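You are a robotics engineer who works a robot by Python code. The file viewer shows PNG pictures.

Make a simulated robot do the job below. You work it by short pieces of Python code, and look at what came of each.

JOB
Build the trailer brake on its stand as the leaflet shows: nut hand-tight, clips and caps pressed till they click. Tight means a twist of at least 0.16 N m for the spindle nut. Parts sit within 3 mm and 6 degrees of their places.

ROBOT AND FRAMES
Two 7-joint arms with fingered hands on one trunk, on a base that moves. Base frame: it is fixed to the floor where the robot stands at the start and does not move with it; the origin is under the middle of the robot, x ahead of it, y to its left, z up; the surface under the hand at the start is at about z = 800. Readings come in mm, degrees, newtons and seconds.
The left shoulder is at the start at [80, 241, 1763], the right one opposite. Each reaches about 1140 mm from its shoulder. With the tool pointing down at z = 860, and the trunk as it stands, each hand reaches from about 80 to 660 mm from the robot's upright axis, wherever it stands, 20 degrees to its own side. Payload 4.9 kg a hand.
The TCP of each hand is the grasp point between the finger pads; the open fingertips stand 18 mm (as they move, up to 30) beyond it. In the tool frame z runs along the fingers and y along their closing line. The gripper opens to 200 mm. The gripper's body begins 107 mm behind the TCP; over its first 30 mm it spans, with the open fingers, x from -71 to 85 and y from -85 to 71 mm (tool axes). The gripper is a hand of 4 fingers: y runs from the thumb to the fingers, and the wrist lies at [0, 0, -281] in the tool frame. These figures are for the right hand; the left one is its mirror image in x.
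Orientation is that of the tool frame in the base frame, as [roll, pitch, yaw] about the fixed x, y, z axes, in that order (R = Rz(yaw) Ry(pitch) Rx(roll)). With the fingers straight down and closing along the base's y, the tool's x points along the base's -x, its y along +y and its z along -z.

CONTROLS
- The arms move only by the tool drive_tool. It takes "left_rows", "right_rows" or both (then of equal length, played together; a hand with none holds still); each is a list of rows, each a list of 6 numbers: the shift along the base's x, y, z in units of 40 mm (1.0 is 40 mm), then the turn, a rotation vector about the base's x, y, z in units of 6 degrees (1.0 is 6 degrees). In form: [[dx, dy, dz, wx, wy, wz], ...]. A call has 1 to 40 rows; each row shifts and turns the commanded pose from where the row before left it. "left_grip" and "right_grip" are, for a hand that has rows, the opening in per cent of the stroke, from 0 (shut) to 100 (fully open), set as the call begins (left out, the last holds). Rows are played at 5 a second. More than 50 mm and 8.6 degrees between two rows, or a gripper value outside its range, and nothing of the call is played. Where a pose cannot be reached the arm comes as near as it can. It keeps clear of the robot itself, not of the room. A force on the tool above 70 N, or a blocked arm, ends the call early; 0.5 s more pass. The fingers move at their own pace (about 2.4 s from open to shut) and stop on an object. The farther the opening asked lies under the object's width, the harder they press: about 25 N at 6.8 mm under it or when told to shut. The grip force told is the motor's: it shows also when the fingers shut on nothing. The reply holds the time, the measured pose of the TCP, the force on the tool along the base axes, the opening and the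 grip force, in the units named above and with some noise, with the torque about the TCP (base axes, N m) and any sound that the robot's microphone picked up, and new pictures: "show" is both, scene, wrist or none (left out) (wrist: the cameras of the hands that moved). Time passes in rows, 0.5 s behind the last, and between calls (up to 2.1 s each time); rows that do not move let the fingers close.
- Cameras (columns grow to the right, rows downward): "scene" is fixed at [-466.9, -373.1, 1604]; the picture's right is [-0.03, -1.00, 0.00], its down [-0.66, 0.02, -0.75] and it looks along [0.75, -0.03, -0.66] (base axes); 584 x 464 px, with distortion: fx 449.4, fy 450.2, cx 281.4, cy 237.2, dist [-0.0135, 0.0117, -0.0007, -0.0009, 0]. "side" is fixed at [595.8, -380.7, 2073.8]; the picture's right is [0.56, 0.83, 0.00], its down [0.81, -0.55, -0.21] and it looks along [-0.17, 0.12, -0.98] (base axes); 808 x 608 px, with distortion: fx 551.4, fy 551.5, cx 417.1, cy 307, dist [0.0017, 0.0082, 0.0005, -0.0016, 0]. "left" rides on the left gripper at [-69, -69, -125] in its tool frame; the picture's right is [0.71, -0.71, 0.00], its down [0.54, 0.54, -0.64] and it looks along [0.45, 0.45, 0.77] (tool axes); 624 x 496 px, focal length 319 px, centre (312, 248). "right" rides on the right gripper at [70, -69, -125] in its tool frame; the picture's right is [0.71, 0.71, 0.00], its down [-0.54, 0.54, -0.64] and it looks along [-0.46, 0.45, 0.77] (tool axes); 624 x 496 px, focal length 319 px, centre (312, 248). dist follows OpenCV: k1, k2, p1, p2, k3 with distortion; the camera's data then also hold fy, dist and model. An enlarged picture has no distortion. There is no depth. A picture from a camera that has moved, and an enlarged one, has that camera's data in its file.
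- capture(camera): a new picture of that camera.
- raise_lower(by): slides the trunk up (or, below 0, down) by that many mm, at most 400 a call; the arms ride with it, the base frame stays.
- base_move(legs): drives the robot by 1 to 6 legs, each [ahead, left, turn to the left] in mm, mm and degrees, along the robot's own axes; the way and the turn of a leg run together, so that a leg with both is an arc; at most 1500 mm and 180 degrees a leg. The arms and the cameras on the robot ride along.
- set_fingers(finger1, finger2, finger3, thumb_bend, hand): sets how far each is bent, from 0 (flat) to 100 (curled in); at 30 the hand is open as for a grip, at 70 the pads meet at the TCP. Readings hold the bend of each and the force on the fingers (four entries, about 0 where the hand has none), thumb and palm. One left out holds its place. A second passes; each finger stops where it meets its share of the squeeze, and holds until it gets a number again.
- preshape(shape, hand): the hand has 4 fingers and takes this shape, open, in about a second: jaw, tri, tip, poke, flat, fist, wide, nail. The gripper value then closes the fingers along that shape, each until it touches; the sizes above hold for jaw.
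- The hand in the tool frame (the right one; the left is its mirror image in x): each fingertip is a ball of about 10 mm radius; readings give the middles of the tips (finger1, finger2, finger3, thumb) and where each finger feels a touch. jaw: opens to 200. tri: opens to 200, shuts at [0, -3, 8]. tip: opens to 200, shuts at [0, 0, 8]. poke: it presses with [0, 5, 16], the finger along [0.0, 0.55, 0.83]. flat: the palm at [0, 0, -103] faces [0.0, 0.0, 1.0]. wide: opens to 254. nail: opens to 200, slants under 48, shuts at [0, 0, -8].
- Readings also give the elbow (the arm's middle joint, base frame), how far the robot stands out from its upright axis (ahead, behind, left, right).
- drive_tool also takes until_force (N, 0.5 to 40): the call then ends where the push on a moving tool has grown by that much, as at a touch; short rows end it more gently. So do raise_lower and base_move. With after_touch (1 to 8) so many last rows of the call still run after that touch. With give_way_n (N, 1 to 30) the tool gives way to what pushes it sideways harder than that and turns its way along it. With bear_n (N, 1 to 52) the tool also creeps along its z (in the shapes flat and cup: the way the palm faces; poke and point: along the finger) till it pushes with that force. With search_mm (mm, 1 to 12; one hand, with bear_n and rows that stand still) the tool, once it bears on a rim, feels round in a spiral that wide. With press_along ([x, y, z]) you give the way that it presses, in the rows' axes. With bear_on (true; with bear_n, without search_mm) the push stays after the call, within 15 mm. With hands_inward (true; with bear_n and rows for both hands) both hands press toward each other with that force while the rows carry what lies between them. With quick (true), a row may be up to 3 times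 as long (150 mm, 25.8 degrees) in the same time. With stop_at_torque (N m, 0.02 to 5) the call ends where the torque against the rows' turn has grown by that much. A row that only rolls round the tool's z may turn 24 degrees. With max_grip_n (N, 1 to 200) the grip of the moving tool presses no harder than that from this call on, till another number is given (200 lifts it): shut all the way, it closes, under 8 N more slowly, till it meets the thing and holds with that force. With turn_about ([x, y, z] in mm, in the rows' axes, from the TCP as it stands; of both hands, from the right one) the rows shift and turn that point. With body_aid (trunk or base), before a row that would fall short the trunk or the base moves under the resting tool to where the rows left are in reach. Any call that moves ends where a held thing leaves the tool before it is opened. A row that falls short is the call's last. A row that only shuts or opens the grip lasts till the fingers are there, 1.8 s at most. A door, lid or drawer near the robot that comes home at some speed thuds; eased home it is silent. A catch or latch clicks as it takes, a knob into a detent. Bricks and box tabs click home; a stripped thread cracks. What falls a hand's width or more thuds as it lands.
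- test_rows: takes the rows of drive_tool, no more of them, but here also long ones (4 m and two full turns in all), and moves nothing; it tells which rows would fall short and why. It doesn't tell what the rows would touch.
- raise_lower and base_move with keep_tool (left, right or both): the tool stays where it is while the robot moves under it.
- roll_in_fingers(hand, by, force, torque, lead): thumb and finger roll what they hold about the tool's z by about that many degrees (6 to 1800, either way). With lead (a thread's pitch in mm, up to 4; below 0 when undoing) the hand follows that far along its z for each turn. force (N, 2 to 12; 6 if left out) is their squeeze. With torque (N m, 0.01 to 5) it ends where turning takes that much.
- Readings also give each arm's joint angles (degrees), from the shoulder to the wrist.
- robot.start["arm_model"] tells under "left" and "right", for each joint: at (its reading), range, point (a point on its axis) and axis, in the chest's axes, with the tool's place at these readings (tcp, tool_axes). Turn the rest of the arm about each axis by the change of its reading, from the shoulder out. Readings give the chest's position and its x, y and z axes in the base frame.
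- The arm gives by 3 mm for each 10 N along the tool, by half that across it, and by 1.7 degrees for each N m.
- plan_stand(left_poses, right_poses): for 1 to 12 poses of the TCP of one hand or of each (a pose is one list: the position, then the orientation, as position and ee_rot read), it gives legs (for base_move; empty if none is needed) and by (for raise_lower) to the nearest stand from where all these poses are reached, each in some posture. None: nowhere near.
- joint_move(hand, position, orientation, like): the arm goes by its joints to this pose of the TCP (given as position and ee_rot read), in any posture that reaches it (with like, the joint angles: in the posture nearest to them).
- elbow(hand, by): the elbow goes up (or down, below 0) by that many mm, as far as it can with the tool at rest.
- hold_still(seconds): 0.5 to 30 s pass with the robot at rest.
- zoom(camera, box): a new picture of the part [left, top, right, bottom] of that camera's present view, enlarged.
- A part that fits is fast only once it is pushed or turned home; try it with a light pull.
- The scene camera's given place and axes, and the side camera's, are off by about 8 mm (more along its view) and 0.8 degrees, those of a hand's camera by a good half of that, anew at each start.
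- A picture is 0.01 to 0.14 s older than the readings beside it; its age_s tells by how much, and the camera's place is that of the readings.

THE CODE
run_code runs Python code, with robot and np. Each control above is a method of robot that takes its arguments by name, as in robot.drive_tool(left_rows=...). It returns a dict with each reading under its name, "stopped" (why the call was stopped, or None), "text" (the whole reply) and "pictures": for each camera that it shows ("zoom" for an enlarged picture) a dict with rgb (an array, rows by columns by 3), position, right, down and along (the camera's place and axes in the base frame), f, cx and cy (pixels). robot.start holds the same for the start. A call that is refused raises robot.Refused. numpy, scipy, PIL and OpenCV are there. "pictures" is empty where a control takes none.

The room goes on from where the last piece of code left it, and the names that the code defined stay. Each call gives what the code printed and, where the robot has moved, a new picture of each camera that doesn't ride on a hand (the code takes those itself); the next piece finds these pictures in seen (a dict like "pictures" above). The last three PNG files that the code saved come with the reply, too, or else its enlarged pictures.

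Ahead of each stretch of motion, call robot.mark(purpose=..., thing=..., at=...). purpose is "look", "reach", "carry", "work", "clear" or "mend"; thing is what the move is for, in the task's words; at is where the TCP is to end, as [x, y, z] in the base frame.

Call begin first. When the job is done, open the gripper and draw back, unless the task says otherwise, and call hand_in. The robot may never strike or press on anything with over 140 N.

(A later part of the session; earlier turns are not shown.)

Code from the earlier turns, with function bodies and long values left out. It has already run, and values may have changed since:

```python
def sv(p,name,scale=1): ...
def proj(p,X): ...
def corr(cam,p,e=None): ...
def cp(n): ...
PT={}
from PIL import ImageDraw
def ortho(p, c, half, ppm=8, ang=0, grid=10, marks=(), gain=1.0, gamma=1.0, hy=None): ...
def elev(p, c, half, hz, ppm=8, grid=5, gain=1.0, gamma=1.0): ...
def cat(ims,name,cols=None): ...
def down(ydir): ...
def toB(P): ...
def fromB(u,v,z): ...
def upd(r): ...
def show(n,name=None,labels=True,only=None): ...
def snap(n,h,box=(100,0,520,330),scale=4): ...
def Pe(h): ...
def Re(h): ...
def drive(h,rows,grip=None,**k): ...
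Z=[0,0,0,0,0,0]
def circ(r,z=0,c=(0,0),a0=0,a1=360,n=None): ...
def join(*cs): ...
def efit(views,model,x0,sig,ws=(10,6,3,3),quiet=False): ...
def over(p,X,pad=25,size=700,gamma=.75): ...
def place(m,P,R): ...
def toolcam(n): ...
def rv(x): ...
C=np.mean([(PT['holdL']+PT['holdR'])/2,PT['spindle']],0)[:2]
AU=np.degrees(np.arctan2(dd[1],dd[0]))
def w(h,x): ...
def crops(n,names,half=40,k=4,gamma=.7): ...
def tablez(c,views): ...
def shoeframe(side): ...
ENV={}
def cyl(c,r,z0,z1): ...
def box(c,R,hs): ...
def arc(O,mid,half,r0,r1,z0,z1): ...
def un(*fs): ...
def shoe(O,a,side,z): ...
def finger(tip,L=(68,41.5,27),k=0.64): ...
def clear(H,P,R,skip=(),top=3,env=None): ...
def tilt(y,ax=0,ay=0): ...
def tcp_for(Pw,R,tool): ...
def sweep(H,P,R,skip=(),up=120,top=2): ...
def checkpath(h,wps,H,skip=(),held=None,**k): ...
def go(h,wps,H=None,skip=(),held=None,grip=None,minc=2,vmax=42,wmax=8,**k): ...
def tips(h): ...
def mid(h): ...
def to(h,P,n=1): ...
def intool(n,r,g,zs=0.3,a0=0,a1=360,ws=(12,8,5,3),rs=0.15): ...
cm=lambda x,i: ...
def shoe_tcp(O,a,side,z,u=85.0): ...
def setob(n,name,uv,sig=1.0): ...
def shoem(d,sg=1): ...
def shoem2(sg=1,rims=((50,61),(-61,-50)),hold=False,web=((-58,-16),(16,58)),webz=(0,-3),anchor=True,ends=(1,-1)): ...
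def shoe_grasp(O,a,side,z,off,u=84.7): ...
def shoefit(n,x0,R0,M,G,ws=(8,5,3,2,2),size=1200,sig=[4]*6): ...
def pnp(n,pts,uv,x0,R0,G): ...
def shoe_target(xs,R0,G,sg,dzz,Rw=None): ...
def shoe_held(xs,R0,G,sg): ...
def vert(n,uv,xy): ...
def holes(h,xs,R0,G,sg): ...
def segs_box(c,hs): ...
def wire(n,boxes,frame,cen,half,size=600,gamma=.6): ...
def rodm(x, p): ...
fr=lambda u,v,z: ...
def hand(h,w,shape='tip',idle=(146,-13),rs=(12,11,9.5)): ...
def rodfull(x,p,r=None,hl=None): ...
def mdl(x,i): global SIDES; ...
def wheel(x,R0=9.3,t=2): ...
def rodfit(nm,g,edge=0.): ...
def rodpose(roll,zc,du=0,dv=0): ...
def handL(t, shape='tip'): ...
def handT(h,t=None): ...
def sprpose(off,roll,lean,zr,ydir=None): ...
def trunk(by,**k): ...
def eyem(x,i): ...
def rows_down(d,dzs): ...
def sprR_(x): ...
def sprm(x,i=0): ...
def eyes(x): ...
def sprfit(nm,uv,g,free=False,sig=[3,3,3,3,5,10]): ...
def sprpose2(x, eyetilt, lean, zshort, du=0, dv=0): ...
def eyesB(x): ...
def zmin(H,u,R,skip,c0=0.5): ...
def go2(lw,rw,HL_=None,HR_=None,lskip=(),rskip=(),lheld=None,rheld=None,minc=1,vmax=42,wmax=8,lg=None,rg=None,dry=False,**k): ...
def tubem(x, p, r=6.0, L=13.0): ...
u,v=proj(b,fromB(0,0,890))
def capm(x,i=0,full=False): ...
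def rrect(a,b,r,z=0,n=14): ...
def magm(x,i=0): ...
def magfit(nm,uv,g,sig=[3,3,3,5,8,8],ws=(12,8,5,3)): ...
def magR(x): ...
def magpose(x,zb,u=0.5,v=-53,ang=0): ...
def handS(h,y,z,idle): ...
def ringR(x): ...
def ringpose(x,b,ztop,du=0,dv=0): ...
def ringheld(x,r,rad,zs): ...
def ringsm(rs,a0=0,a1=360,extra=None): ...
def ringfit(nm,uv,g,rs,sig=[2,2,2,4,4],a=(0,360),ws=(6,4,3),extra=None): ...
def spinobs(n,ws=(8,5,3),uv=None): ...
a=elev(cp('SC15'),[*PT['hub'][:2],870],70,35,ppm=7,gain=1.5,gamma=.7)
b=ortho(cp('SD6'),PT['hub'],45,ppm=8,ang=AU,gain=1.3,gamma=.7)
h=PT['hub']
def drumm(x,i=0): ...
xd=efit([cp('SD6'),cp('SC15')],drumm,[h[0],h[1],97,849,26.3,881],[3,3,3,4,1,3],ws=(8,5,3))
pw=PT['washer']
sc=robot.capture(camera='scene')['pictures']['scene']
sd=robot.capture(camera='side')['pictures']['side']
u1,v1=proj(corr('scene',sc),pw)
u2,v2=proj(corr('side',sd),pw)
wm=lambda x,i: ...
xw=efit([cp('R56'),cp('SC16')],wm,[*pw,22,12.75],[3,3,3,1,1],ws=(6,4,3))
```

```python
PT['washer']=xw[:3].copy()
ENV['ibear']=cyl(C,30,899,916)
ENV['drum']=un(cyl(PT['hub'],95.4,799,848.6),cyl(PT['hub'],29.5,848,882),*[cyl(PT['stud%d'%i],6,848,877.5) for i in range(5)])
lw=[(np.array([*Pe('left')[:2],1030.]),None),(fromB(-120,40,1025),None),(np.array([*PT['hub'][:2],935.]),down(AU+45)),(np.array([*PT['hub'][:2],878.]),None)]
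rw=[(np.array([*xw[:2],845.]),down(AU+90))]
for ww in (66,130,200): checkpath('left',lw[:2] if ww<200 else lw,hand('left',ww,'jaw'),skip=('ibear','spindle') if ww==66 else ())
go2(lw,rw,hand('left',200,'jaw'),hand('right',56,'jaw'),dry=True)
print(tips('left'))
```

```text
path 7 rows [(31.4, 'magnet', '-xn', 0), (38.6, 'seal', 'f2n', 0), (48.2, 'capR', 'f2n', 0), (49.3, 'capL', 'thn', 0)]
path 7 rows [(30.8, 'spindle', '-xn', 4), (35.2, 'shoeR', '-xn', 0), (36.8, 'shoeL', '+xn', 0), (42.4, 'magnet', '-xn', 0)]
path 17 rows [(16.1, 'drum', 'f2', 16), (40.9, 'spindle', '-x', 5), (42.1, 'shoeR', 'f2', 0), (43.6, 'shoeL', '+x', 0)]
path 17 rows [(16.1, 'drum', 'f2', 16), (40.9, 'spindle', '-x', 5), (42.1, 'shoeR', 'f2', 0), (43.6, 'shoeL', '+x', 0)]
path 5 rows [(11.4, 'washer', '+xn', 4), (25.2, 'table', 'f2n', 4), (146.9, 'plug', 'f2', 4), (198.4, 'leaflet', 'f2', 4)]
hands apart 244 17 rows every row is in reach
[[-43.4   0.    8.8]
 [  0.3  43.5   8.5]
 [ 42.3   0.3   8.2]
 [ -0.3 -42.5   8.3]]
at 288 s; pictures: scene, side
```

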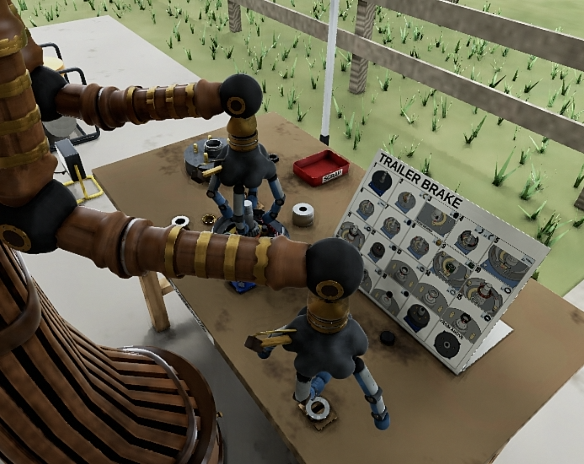

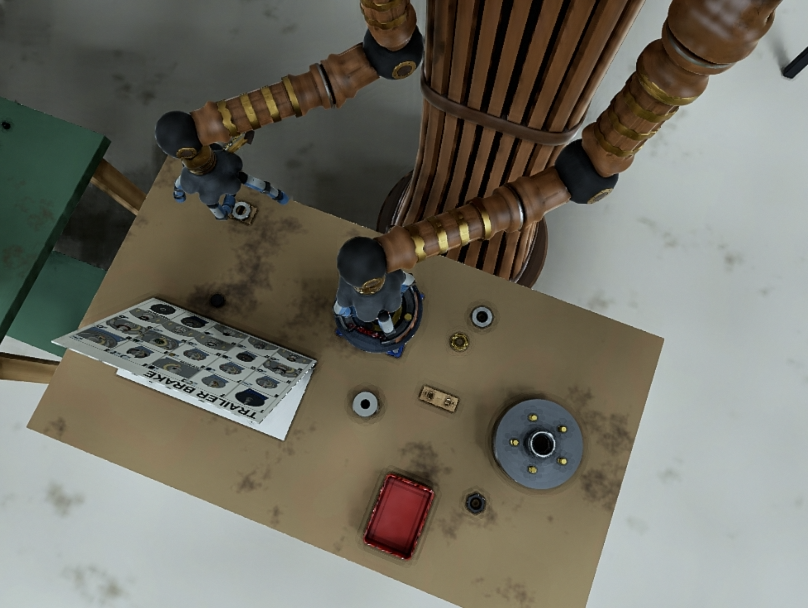

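```python
robot.mark(purpose='reach',thing='washer',at=[*np.round(xw[:2],1).tolist(),824.0])
r=upd(robot.preshape(shape='jaw',hand='right'))
robot.mark(purpose='reach',thing='drum',at=[*np.round(PT['hub'][:2],1).tolist(),878.0])
rw=[(np.array([*xw[:2],850.]),down(AU+90)),(np.array([*xw[:2],824.]),None)]
r=go2(lw,rw,hand('left',200,'jaw'),hand('right',58,'jaw'),lg=100,rg=29)
snap('L63','left',(0,0,624,496),2); snap('R57','right',(190,120,440,370),4)
show('L63','a.png',only=['hub','stud0','stud1','stud2','stud3','stud4','nut2']); show('R57','b.png',only=['washer'])
```

```text
path 17 rows [(16.1, 'drum', 'f2', 16), (40.9, 'spindle', '-x', 5), (42.1, 'shoeR', 'f2', 0), (43.6, 'shoeL', '+x', 0)]
path 6 rows [(-2.4, 'washer', 'th', 5), (4.1, 'table', 'f2n', 5), (137.1, 'plug', 'f2', 5), (189.9, 'leaflet', 'f2', 5)]
hands apart 244 17 rows every row is in reach
Traceback (most recent call last):
  File "code189", line 5, in <module>
    r=go2(lw,rw,hand('left',200,'jaw'),hand('right',58,'jaw'),lg=100,rg=29)
  File "code127", line 11, in go2
    assert min(cl,cr)>=minc and dm>10 and 'every row is in reach' in t
           ^^^^^^^^^^^^^^^^^^^^^^^^^^^^^^^^^^^^^^^^^^^^^^^^^^^^^^^^^^^
AssertionError
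at 289 s; pictures: scene, side
```

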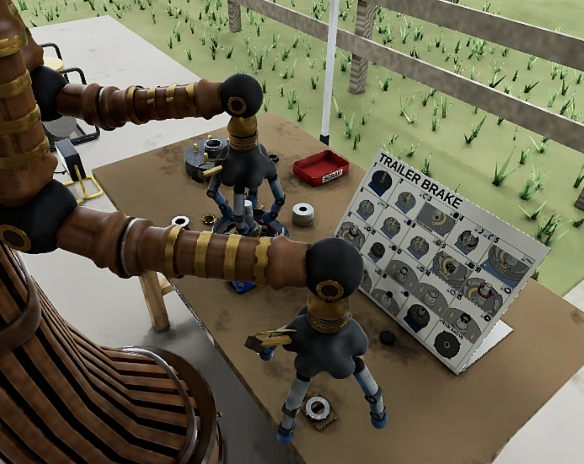

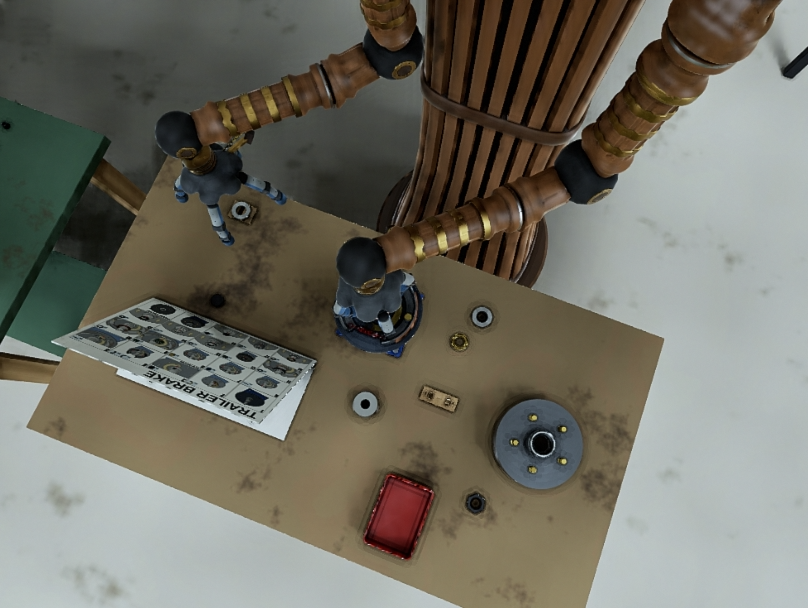

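```python
def bbox(cu,cv,hu,hv,z0,z1):
    def f(X):
        a=np.radians(AU); d=X[:,:2]-np.array(C[:2]); q=np.stack([d@[np.cos(a),np.sin(a)]-cu,d@[-np.sin(a),np.cos(a)]-cv,X[:,2]-(z0+z1)/2],1)
        e=abs(q)-[hu,hv,(z1-z0)/2]; return np.linalg.norm(np.maximum(e,0),axis=1)+np.minimum(e.max(1),0)
    return f
wb=toB(xw[:3]); print(fromB(0,10,0)-fromB(0,0,0), fromB(10,0,0)-fromB(0,0,0), [np.cos(np.radians(AU)),np.sin(np.radians(AU))])
ENV['washer']=cyl(xw[:2],22,812.6,815.8)
ENV['wholder']=un(bbox(wb[0],wb[1],30.5,22.5,799,803),bbox(wb[0],wb[1],11.5,22,799,812.7))
r=go2(lw,rw,hand('left',200,'jaw'),hand('right',58,'jaw'),lg=100,rg=29)
snap('L63','left',(0,0,624,496),2); snap('R57','right',(190,120,440,370),4)
show('L63','a.png',only=['hub','stud0','stud1','stud2','stud3','stud4','nut2']); show('R57','b.png',only=['washer'])
```

```text
[ 5.72 -8.2   0.  ] [-8.2  -5.72  0.  ] [np.float64(-0.8204615376081498), np.float64(-0.571701727569255)]
path 17 rows [(16.1, 'drum', 'f2', 16), (40.9, 'spindle', '-x', 5), (42.1, 'shoeR', 'f2', 0), (43.6, 'shoeL', '+x', 0)]
path 6 rows [(4.1, 'table', 'f2n', 5), (5.6, 'wholder', '+x', 5), (7.0, 'washer', '+x', 5), (137.1, 'plug', 'f2', 5)]
hands apart 244 17 rows every row is in reach
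left t=293.4 P [ 794.2 -184.7  876.2] rot [179.8, -0.1, -10.4] F [-0.5, 0.1, 0.0] T [-0.01, 0.02, 0.03] w 198.9 gf 0.1 ff [0.0, 0.1, 0.1, 0.0, 0.0, 0.0] 
    q [7.9, 8.9, 3.4, 79.0, -0.4, -87.6, -57.1] tips [[-110.0, 0.0, 8.2], [-0.2, 109.0, 8.1], [109.7, 0.8, 8.0], [0.5, -110.4, 8.4]] chest 1651.6
right t=293.4 P [ -50.4 -453.4  823.4] rot [-179.8, 0.2, 35.0] F [0.3, -0.1, -1.4] T [0.01, -0.03, 0.02] w 58.5 gf 0.1 ff [0.1, 0.1, 0.0, 0.0, 0.0, 0.0] 
    q [46.7, -11.0, 0.5, 92.9, -0.3, -81.9, -46.7] tips [[39.0, -0.3, 8.2], [0.3, 37.6, 8.1], [-39.0, 0.0, 7.8], [-0.3, -40.1, 8.8]] chest 1651.6
   | left joints allow a turn about the tool's z of: [120.0, -230.0] | right joints allow a turn about the tool's z of: [230.0, -130.0]
   est left [ 793.66 -184.36  876.92] meas [ 793.58 -184.42  876.64] rot err [-0.23 -0.05 -0.23]
   est right [ -50.12 -452.42  824.08] meas [ -50.24 -452.77  824.19] rot err [0.04 0.35 0.13]
L63 cam in tool [ -70.69  -69.61 -125.87]
R57 cam in tool [  70.59  -69.98 -126.5 ]
at 293 s; pictures: scene, side, a.png, b.png
```

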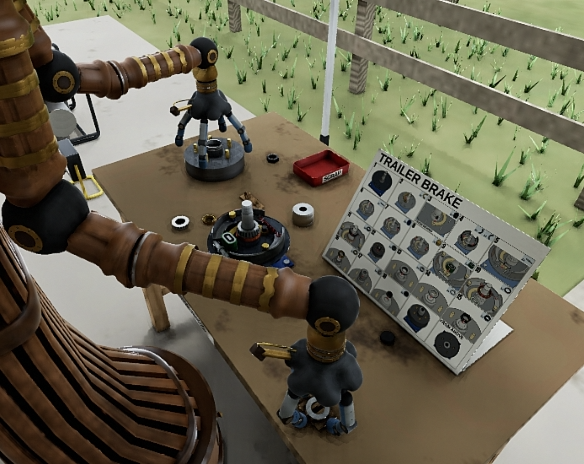

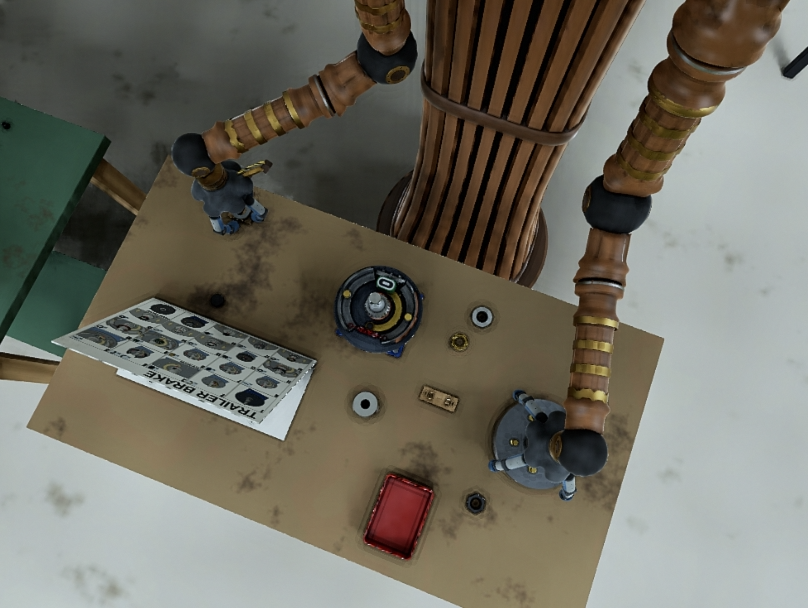

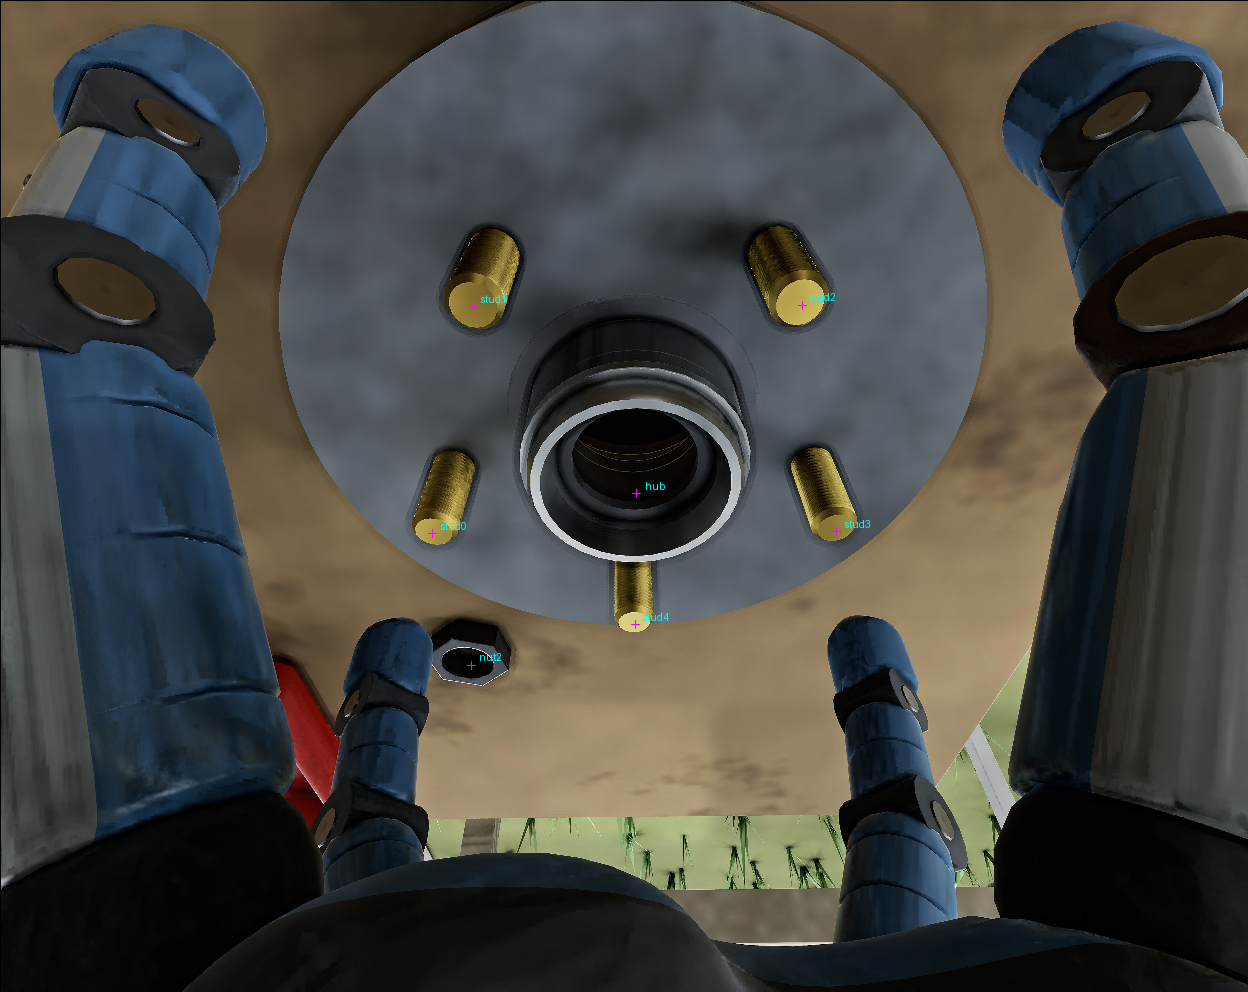

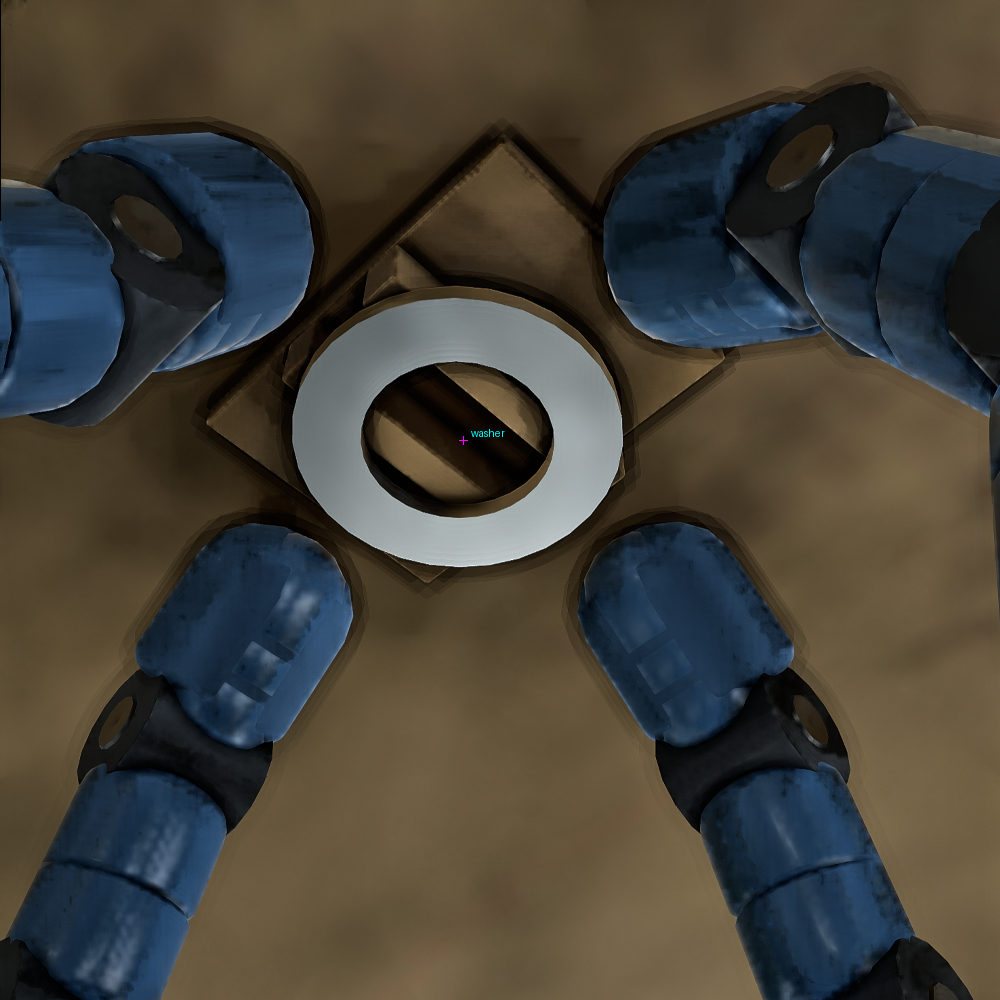

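```python
def drumT(x,i=0):
    # tool frame: z down. x[:3] centre of the drum's top face
    L=[circ(x[5],0,n=90),circ(x[6],-x[8],n=60),circ(x[7],-x[8],n=60)]
    return place(join(*L),np.array(x[:3]),rv([x[3],x[4],0]))
q=toolcam('L63')
xD=efit([q],drumT,[0,0,28.3,0,0,95.4,26,23,33.4],[3,3,1,.3,.3,1.5,1,1,2],ws=(8,5,3))
I1=over(q,drumT(xD)[0],size=900)
sd=robot.capture(camera='side')['pictures']['side']; u2,v2=proj(corr('side',sd),[*C[:2],900])
snap('SD8','side',(int(u2-55),int(v2-55),int(u2+55),int(v2+55)),6)
snap('SC17','scene',(int(u-48),int(v-38),int(u+48),int(v+38)),6)
I1.save('a.png')
o=ortho(cp('SD8'),[*C[:2],901],110,ppm=5,ang=AU,gain=1.5,gamma=.7,grid=0); d=ImageDraw.Draw(o)
for rr in (91.5,): d.ellipse([550-rr*5,550-rr*5,550+rr*5,550+rr*5],outline=(0,255,0))
o.save('b.png'); sv(cp('SC17'),'c.png',2)
```

```text
fit [ 0.08 -0.67 28.57  0.09 -0.09 94.3  25.58 23.2  32.71] med res 0.04
at 293 s; pictures: a.png, b.png, c.png
```

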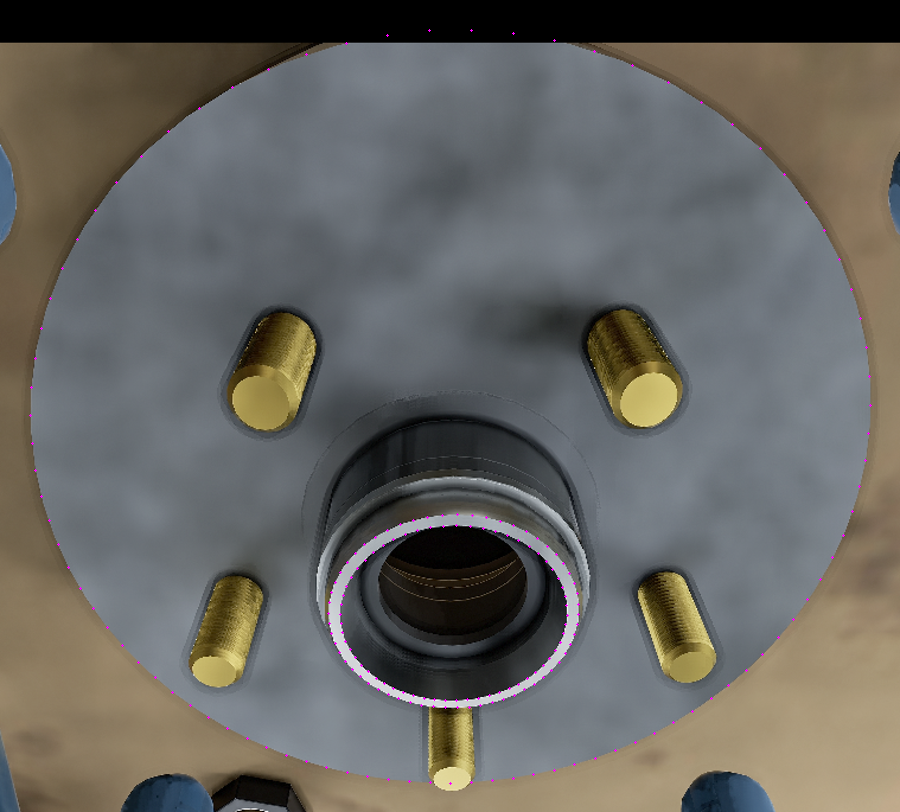

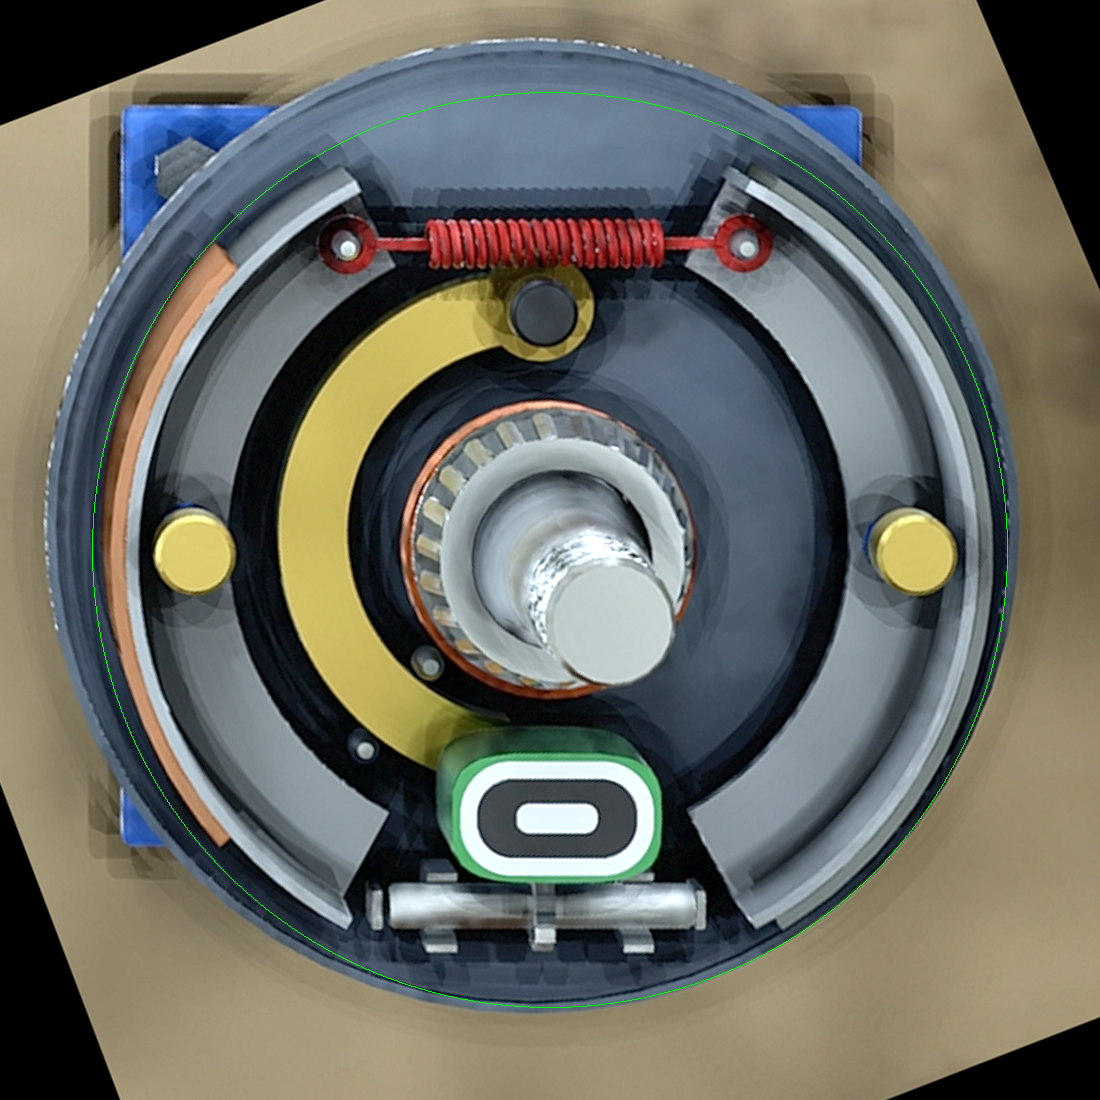

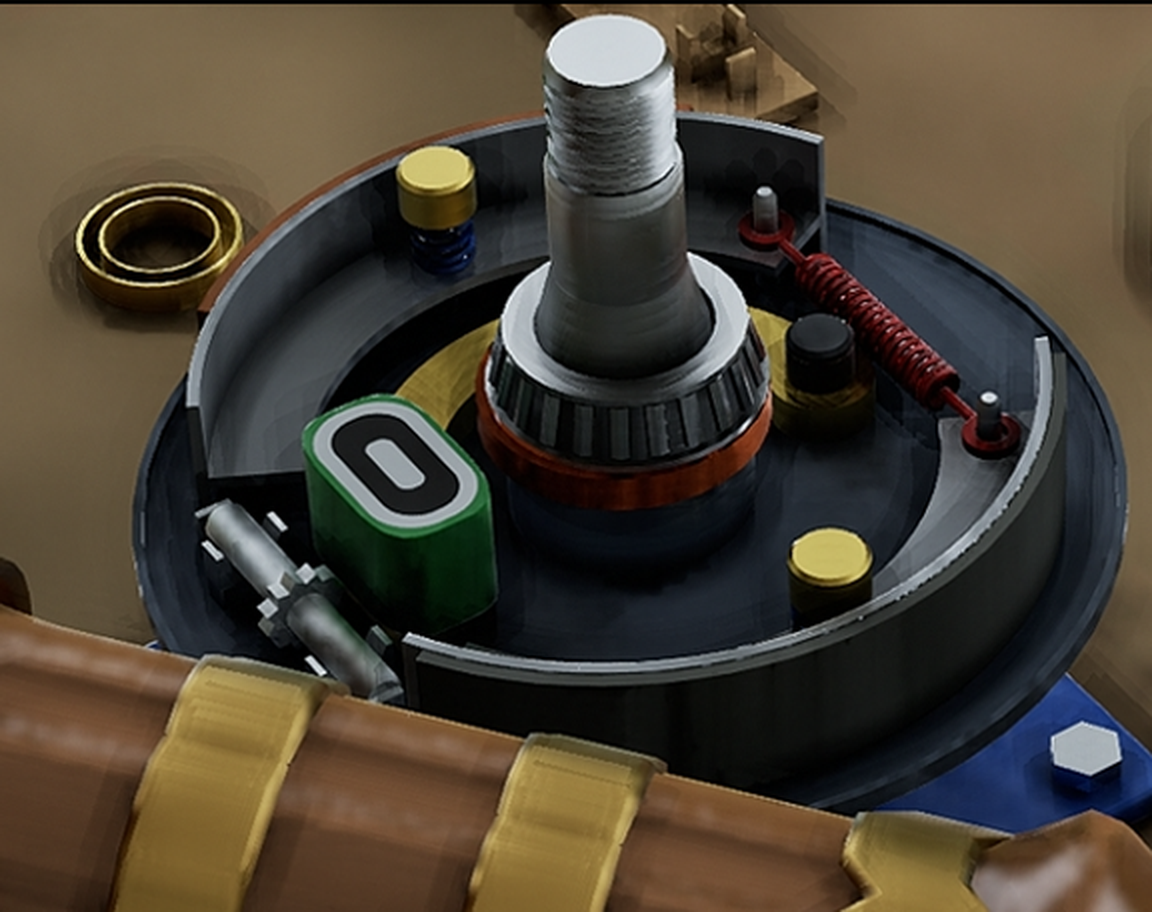

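```python
off=Re('left')@np.array([xD[0],xD[1],0]); tgt=Pe('left')+off+[0,0,-(xD[2]+2.5)]
print(tgt, clear(handT('left'),tgt,Re('left')))
robot.mark(purpose='reach',thing='drum',at=np.round(tgt,1).tolist())
r=drive('left',rows_down(off,[10,8,7,xD[2]+2.5-25]),until_force=4)
if not r.get('stopped'):
    r=drive('left',[Z]*3,grip=0,max_grip_n=200)
snap('L64','left',(0,0,624,496),2); q=toolcam('L64')
xD2=efit([q],lambda x,i:drumT([*x,*xD[5:]]),[0,0,-2.5,0,0],[3,3,3,2,2],ws=(10,6,3))
sv(cp('L64'),'a.png')
```

```text
[ 793.85 -183.72  845.85] [(3.5, 'drum', 'th'), (28.6, 'table', 'th'), (65.3, 'nut', 'f2n')]
left t=295.1 P [ 794.1 -185.5  844.3] rot [179.9, -0.1, -10.4] F [0.6, 0.9, -0.3] T [0.0, -0.03, 0.04] w 198.9 gf 0.0 ff [0.0, 0.1, 0.0, 0.1, 0.0, 0.1] 
    q [8.0, 9.8, 3.4, 73.4, -0.5, -82.9, -57.2] tips [[-110.0, 0.0, 8.2], [-0.2, 109.0, 8.1], [109.7, 0.8, 8.0], [0.5, -110.4, 8.4]] chest 1651.6
   | left joints allow a turn about the tool's z of: [120.0, -230.0]
   est left [ 794.1  -184.14  845.37] meas [ 794.4  -184.63  844.79] rot err [-0.14 -0.06 -0.29]
left t=296.6 P [ 794.5 -184.9  845.9] rot [-180.0, -0.2, -10.4] F [0.4, -2.9, -0.4] T [0.11, 0.05, -0.01] w 183.6 gf 24.9 ff [21.2, 22.8, 22.8, 0.1, 21.1, 0.0] 
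    q [8.0, 9.8, 3.3, 73.5, -0.6, -83.1, -57.0] tips [[-100.1, 0.2, 8.9], [0.2, 100.3, 8.0], [101.2, -0.1, 8.3], [-0.3, -101.5, 9.4]] chest 1651.6
   | left_mean force: [0.46, -0.8, -0.23] | left_touch: [[-93.9, 0.6, 9.3], [0.1, 93.4, 7.3], [93.4, 0.3, 8.1], [0.8, -95.2, 5.2]] | right_mean force: [-0.04, 0.18, -0.14] | left joints allow a turn about the tool's z of: [120.0, -230.0]
   est left [ 794.25 -184.34  845.44] meas [ 794.55 -184.74  845.6 ] rot err [-0.01 -0.21 -0.25]
L64 cam in tool [ -69.35  -69.44 -124.44]
fit [-0.22 -1.07 -2.57 -0.05 -0.12] med res 0.05
at 297 s; pictures: scene, side, a.png
```

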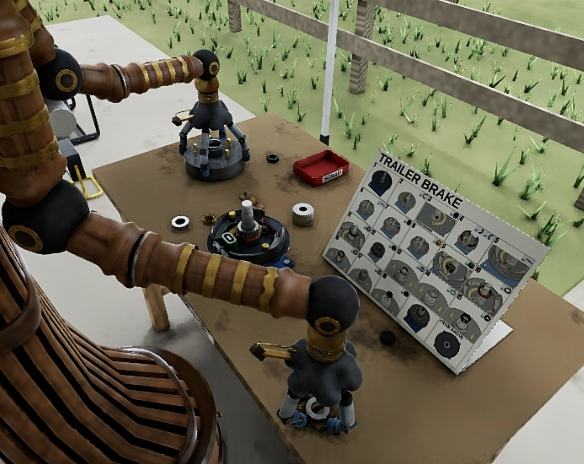

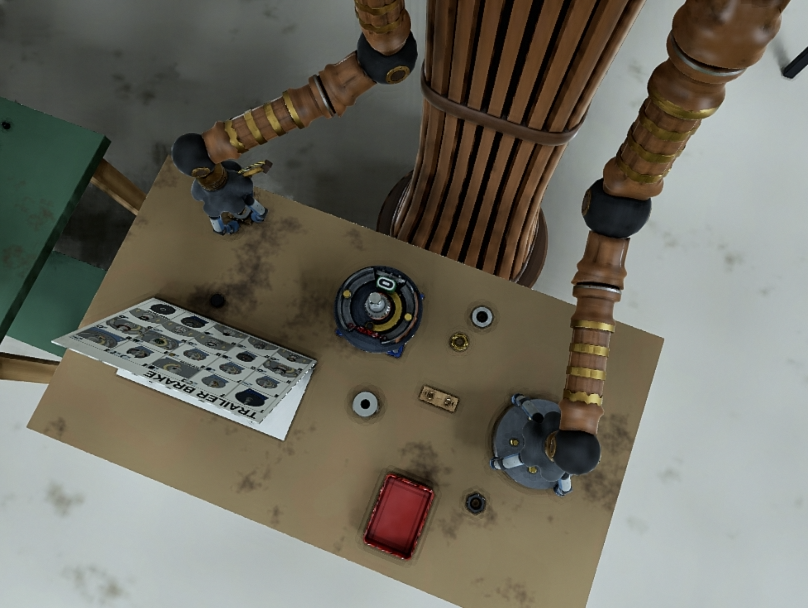

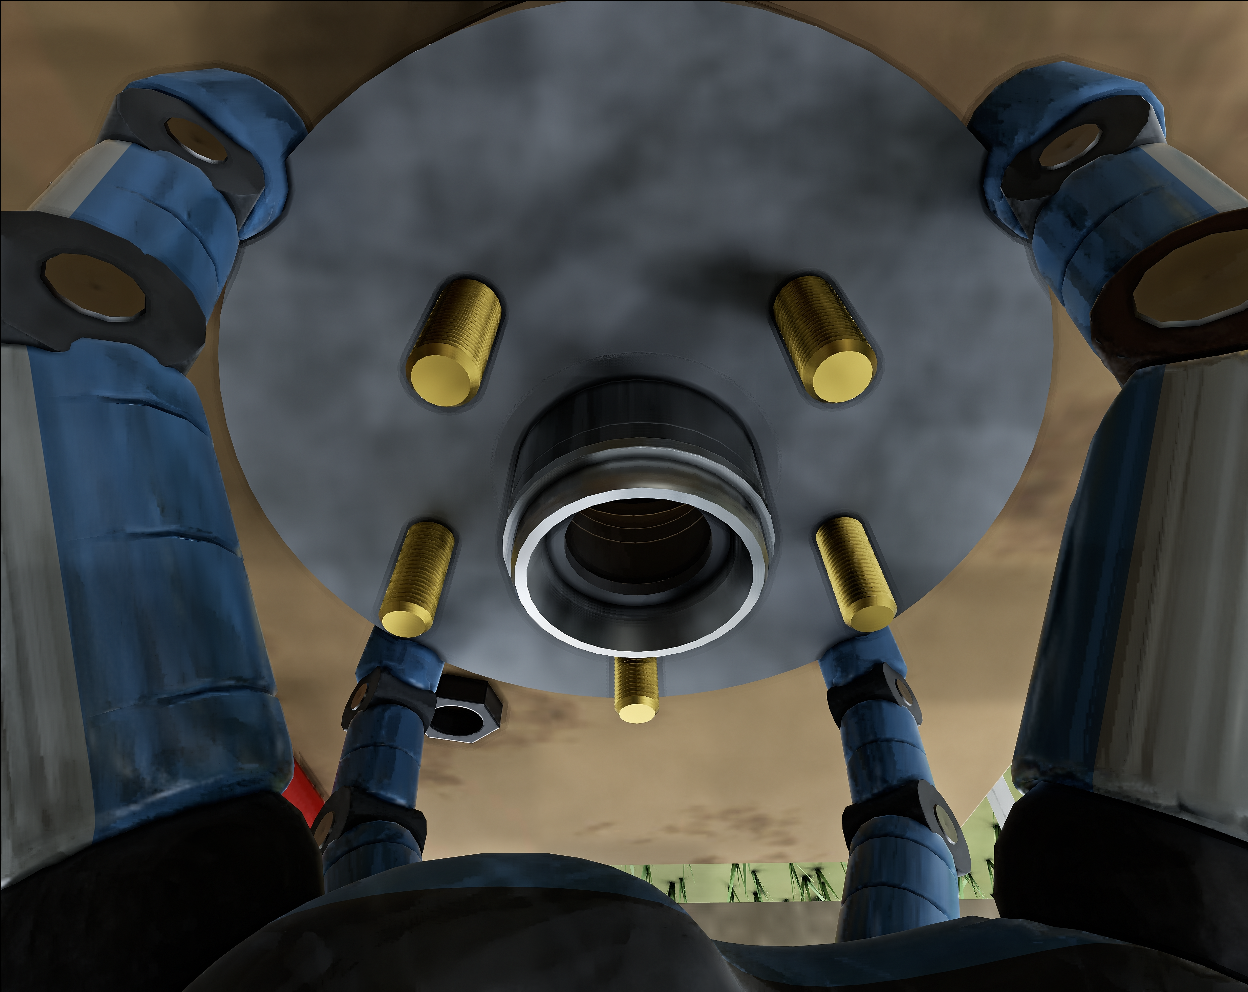

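```python
robot.mark(purpose='carry',thing='drum',at=[*np.round(C[:2],1).tolist(),952.0])
r=drive('left',rows_down(np.zeros(3),[-3,-5,-8,-12,-10]))
snap('L65','left',(0,0,624,496),2); q=toolcam('L65')
xD3=efit([q],lambda x,i:drumT([*x,*xD[5:]]),xD2,[3,3,3,2,2],ws=(10,6,3))
sv(cp('L65'),'a.png',.7)
```

```text
left t=298.1 P [ 795.2 -182.8  884.2] rot [179.8, 0.3, -10.3] F [0.5, 0.2, -29.2] T [-0.03, 0.04, 0.02] w 183.5 gf 24.8 ff [24.4, 23.8, 25.1, 0.0, 23.7, 0.0] 
    q [8.1, 8.7, 3.5, 80.2, -0.1, -88.9, -57.3] tips [[-100.0, 0.3, 9.3], [0.7, 99.3, 6.9], [100.0, 0.2, 9.4], [-0.3, -101.5, 9.4]] chest 1651.2
   | left_touch: [[-94.5, 0.5, 7.1], [0.6, 92.5, 7.5], [94.9, -0.4, 9.4], [-0.2, -95.7, 7.4]] | left joints allow a turn about the tool's z of: [120.0, -230.0]
   est left [ 794.39 -184.05  883.63] meas [ 794.77 -183.28  884.15] rot err [-0.21  0.36 -0.16]
L65 cam in tool [ -69.89  -68.5  -124.78]
fit [-0.33 -1.37 -1.59 -0.09 -0.17] med res 0.06
at 298 s; pictures: scene, side, a.png
```

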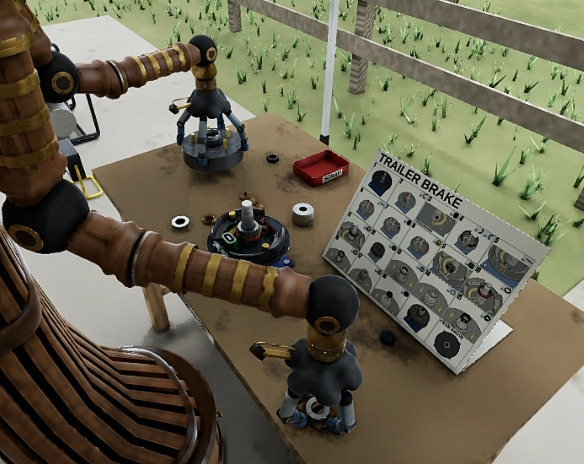

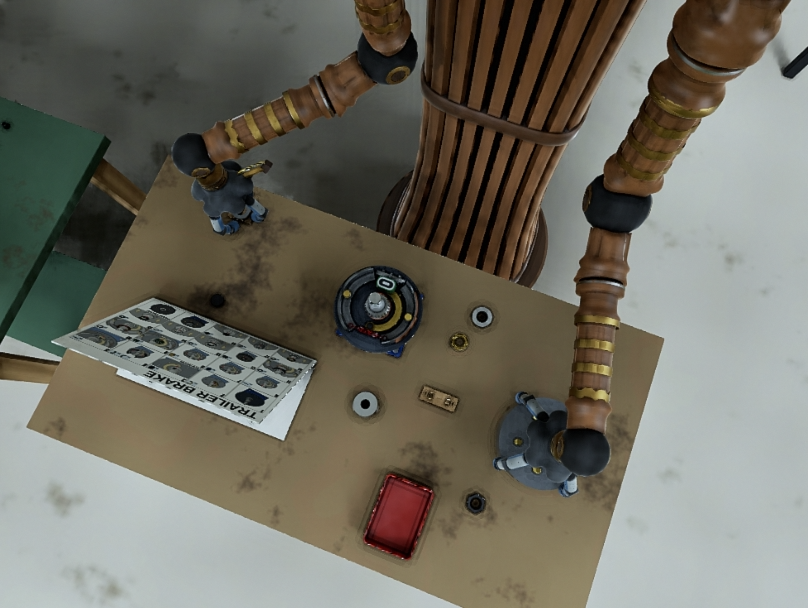

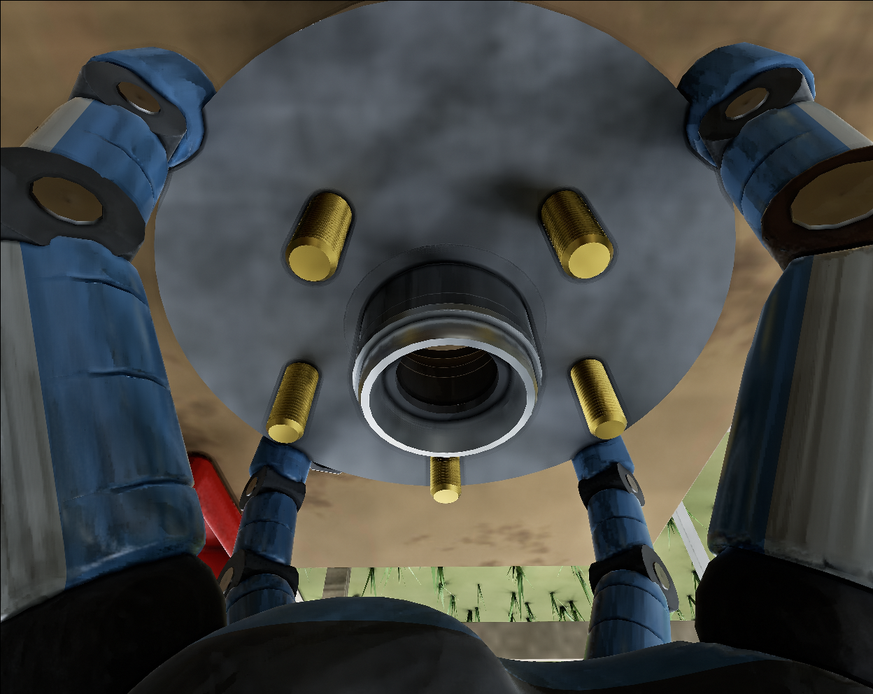

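```python
R=down(AU+45); PD=np.array([*C[:2],0.])-R@np.array([xD3[0],xD3[1],0])*[1,1,0]
a_=np.radians(np.arange(0,360,10)); heldD=np.array([[xD3[0]+91*np.cos(t),xD3[1]+91*np.sin(t),z,4.5] for t in a_ for z in (3,15,30,43.5)])
lw=[(np.array([*Pe('left')[:2],915.]),None),(fromB(-190,62,1050),None),(PD+[0,0,1050],R),(PD+[0,0,1000],None)]
r=go('left',lw,handT('left'),skip=('drum',),held=heldD,vmax=30,minc=10)
snap('L66','left',(0,0,624,496),2); q=toolcam('L66')
xD4=efit([q],lambda x,i:drumT([*x,*xD[5:]]),xD3,[3,3,3,2,2],ws=(10,6,3))
snap('SC18','scene',(int(u-55),int(v-70),int(u+55),int(v+38)),6)
show('L66','a.png'); sv(cp('SC18'),'b.png',1.3)
```

```text
path 22 rows [(20.6, 'spindle', 'held', 15), (38.2, 'table', 'held', 0), (46.7, 'capL', 'held', 21), (46.7, 'capR', 'held', 21)]
left t=303.0 P [ 351.7 -314.1  999.5] rot [179.7, 0.0, -10.2] F [-0.1, -0.7, -28.8] T [-0.04, 0.03, 0.0] w 183.5 gf 24.9 ff [24.4, 24.1, 24.7, 0.0, 23.4, 0.0] 
    q [-22.9, 5.9, -21.9, 100.1, 2.4, -105.2, -0.3] tips [[-100.0, 0.3, 9.3], [0.7, 99.3, 6.9], [99.6, -0.6, 9.2], [-0.3, -101.5, 9.4]] chest 1650.4
   | left_touch: [[-93.1, 0.7, 7.0], [0.6, 92.5, 8.2], [94.0, -0.8, 9.4], [-0.2, -96.1, 7.1]] | left joints allow a turn about the tool's z of: [170.0, -170.0]
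   est left [ 351.59 -313.81  999.49] meas [ 351.6  -313.94  999.35] rot err [-0.31  0.1  -0.07]
L66 cam in tool [ -69.35  -69.68 -124.77]
fit [-0.24 -1.42 -0.91 -0.07 -0.2 ] med res 0.06
at 303 s; pictures: scene, side, a.png, b.png
```

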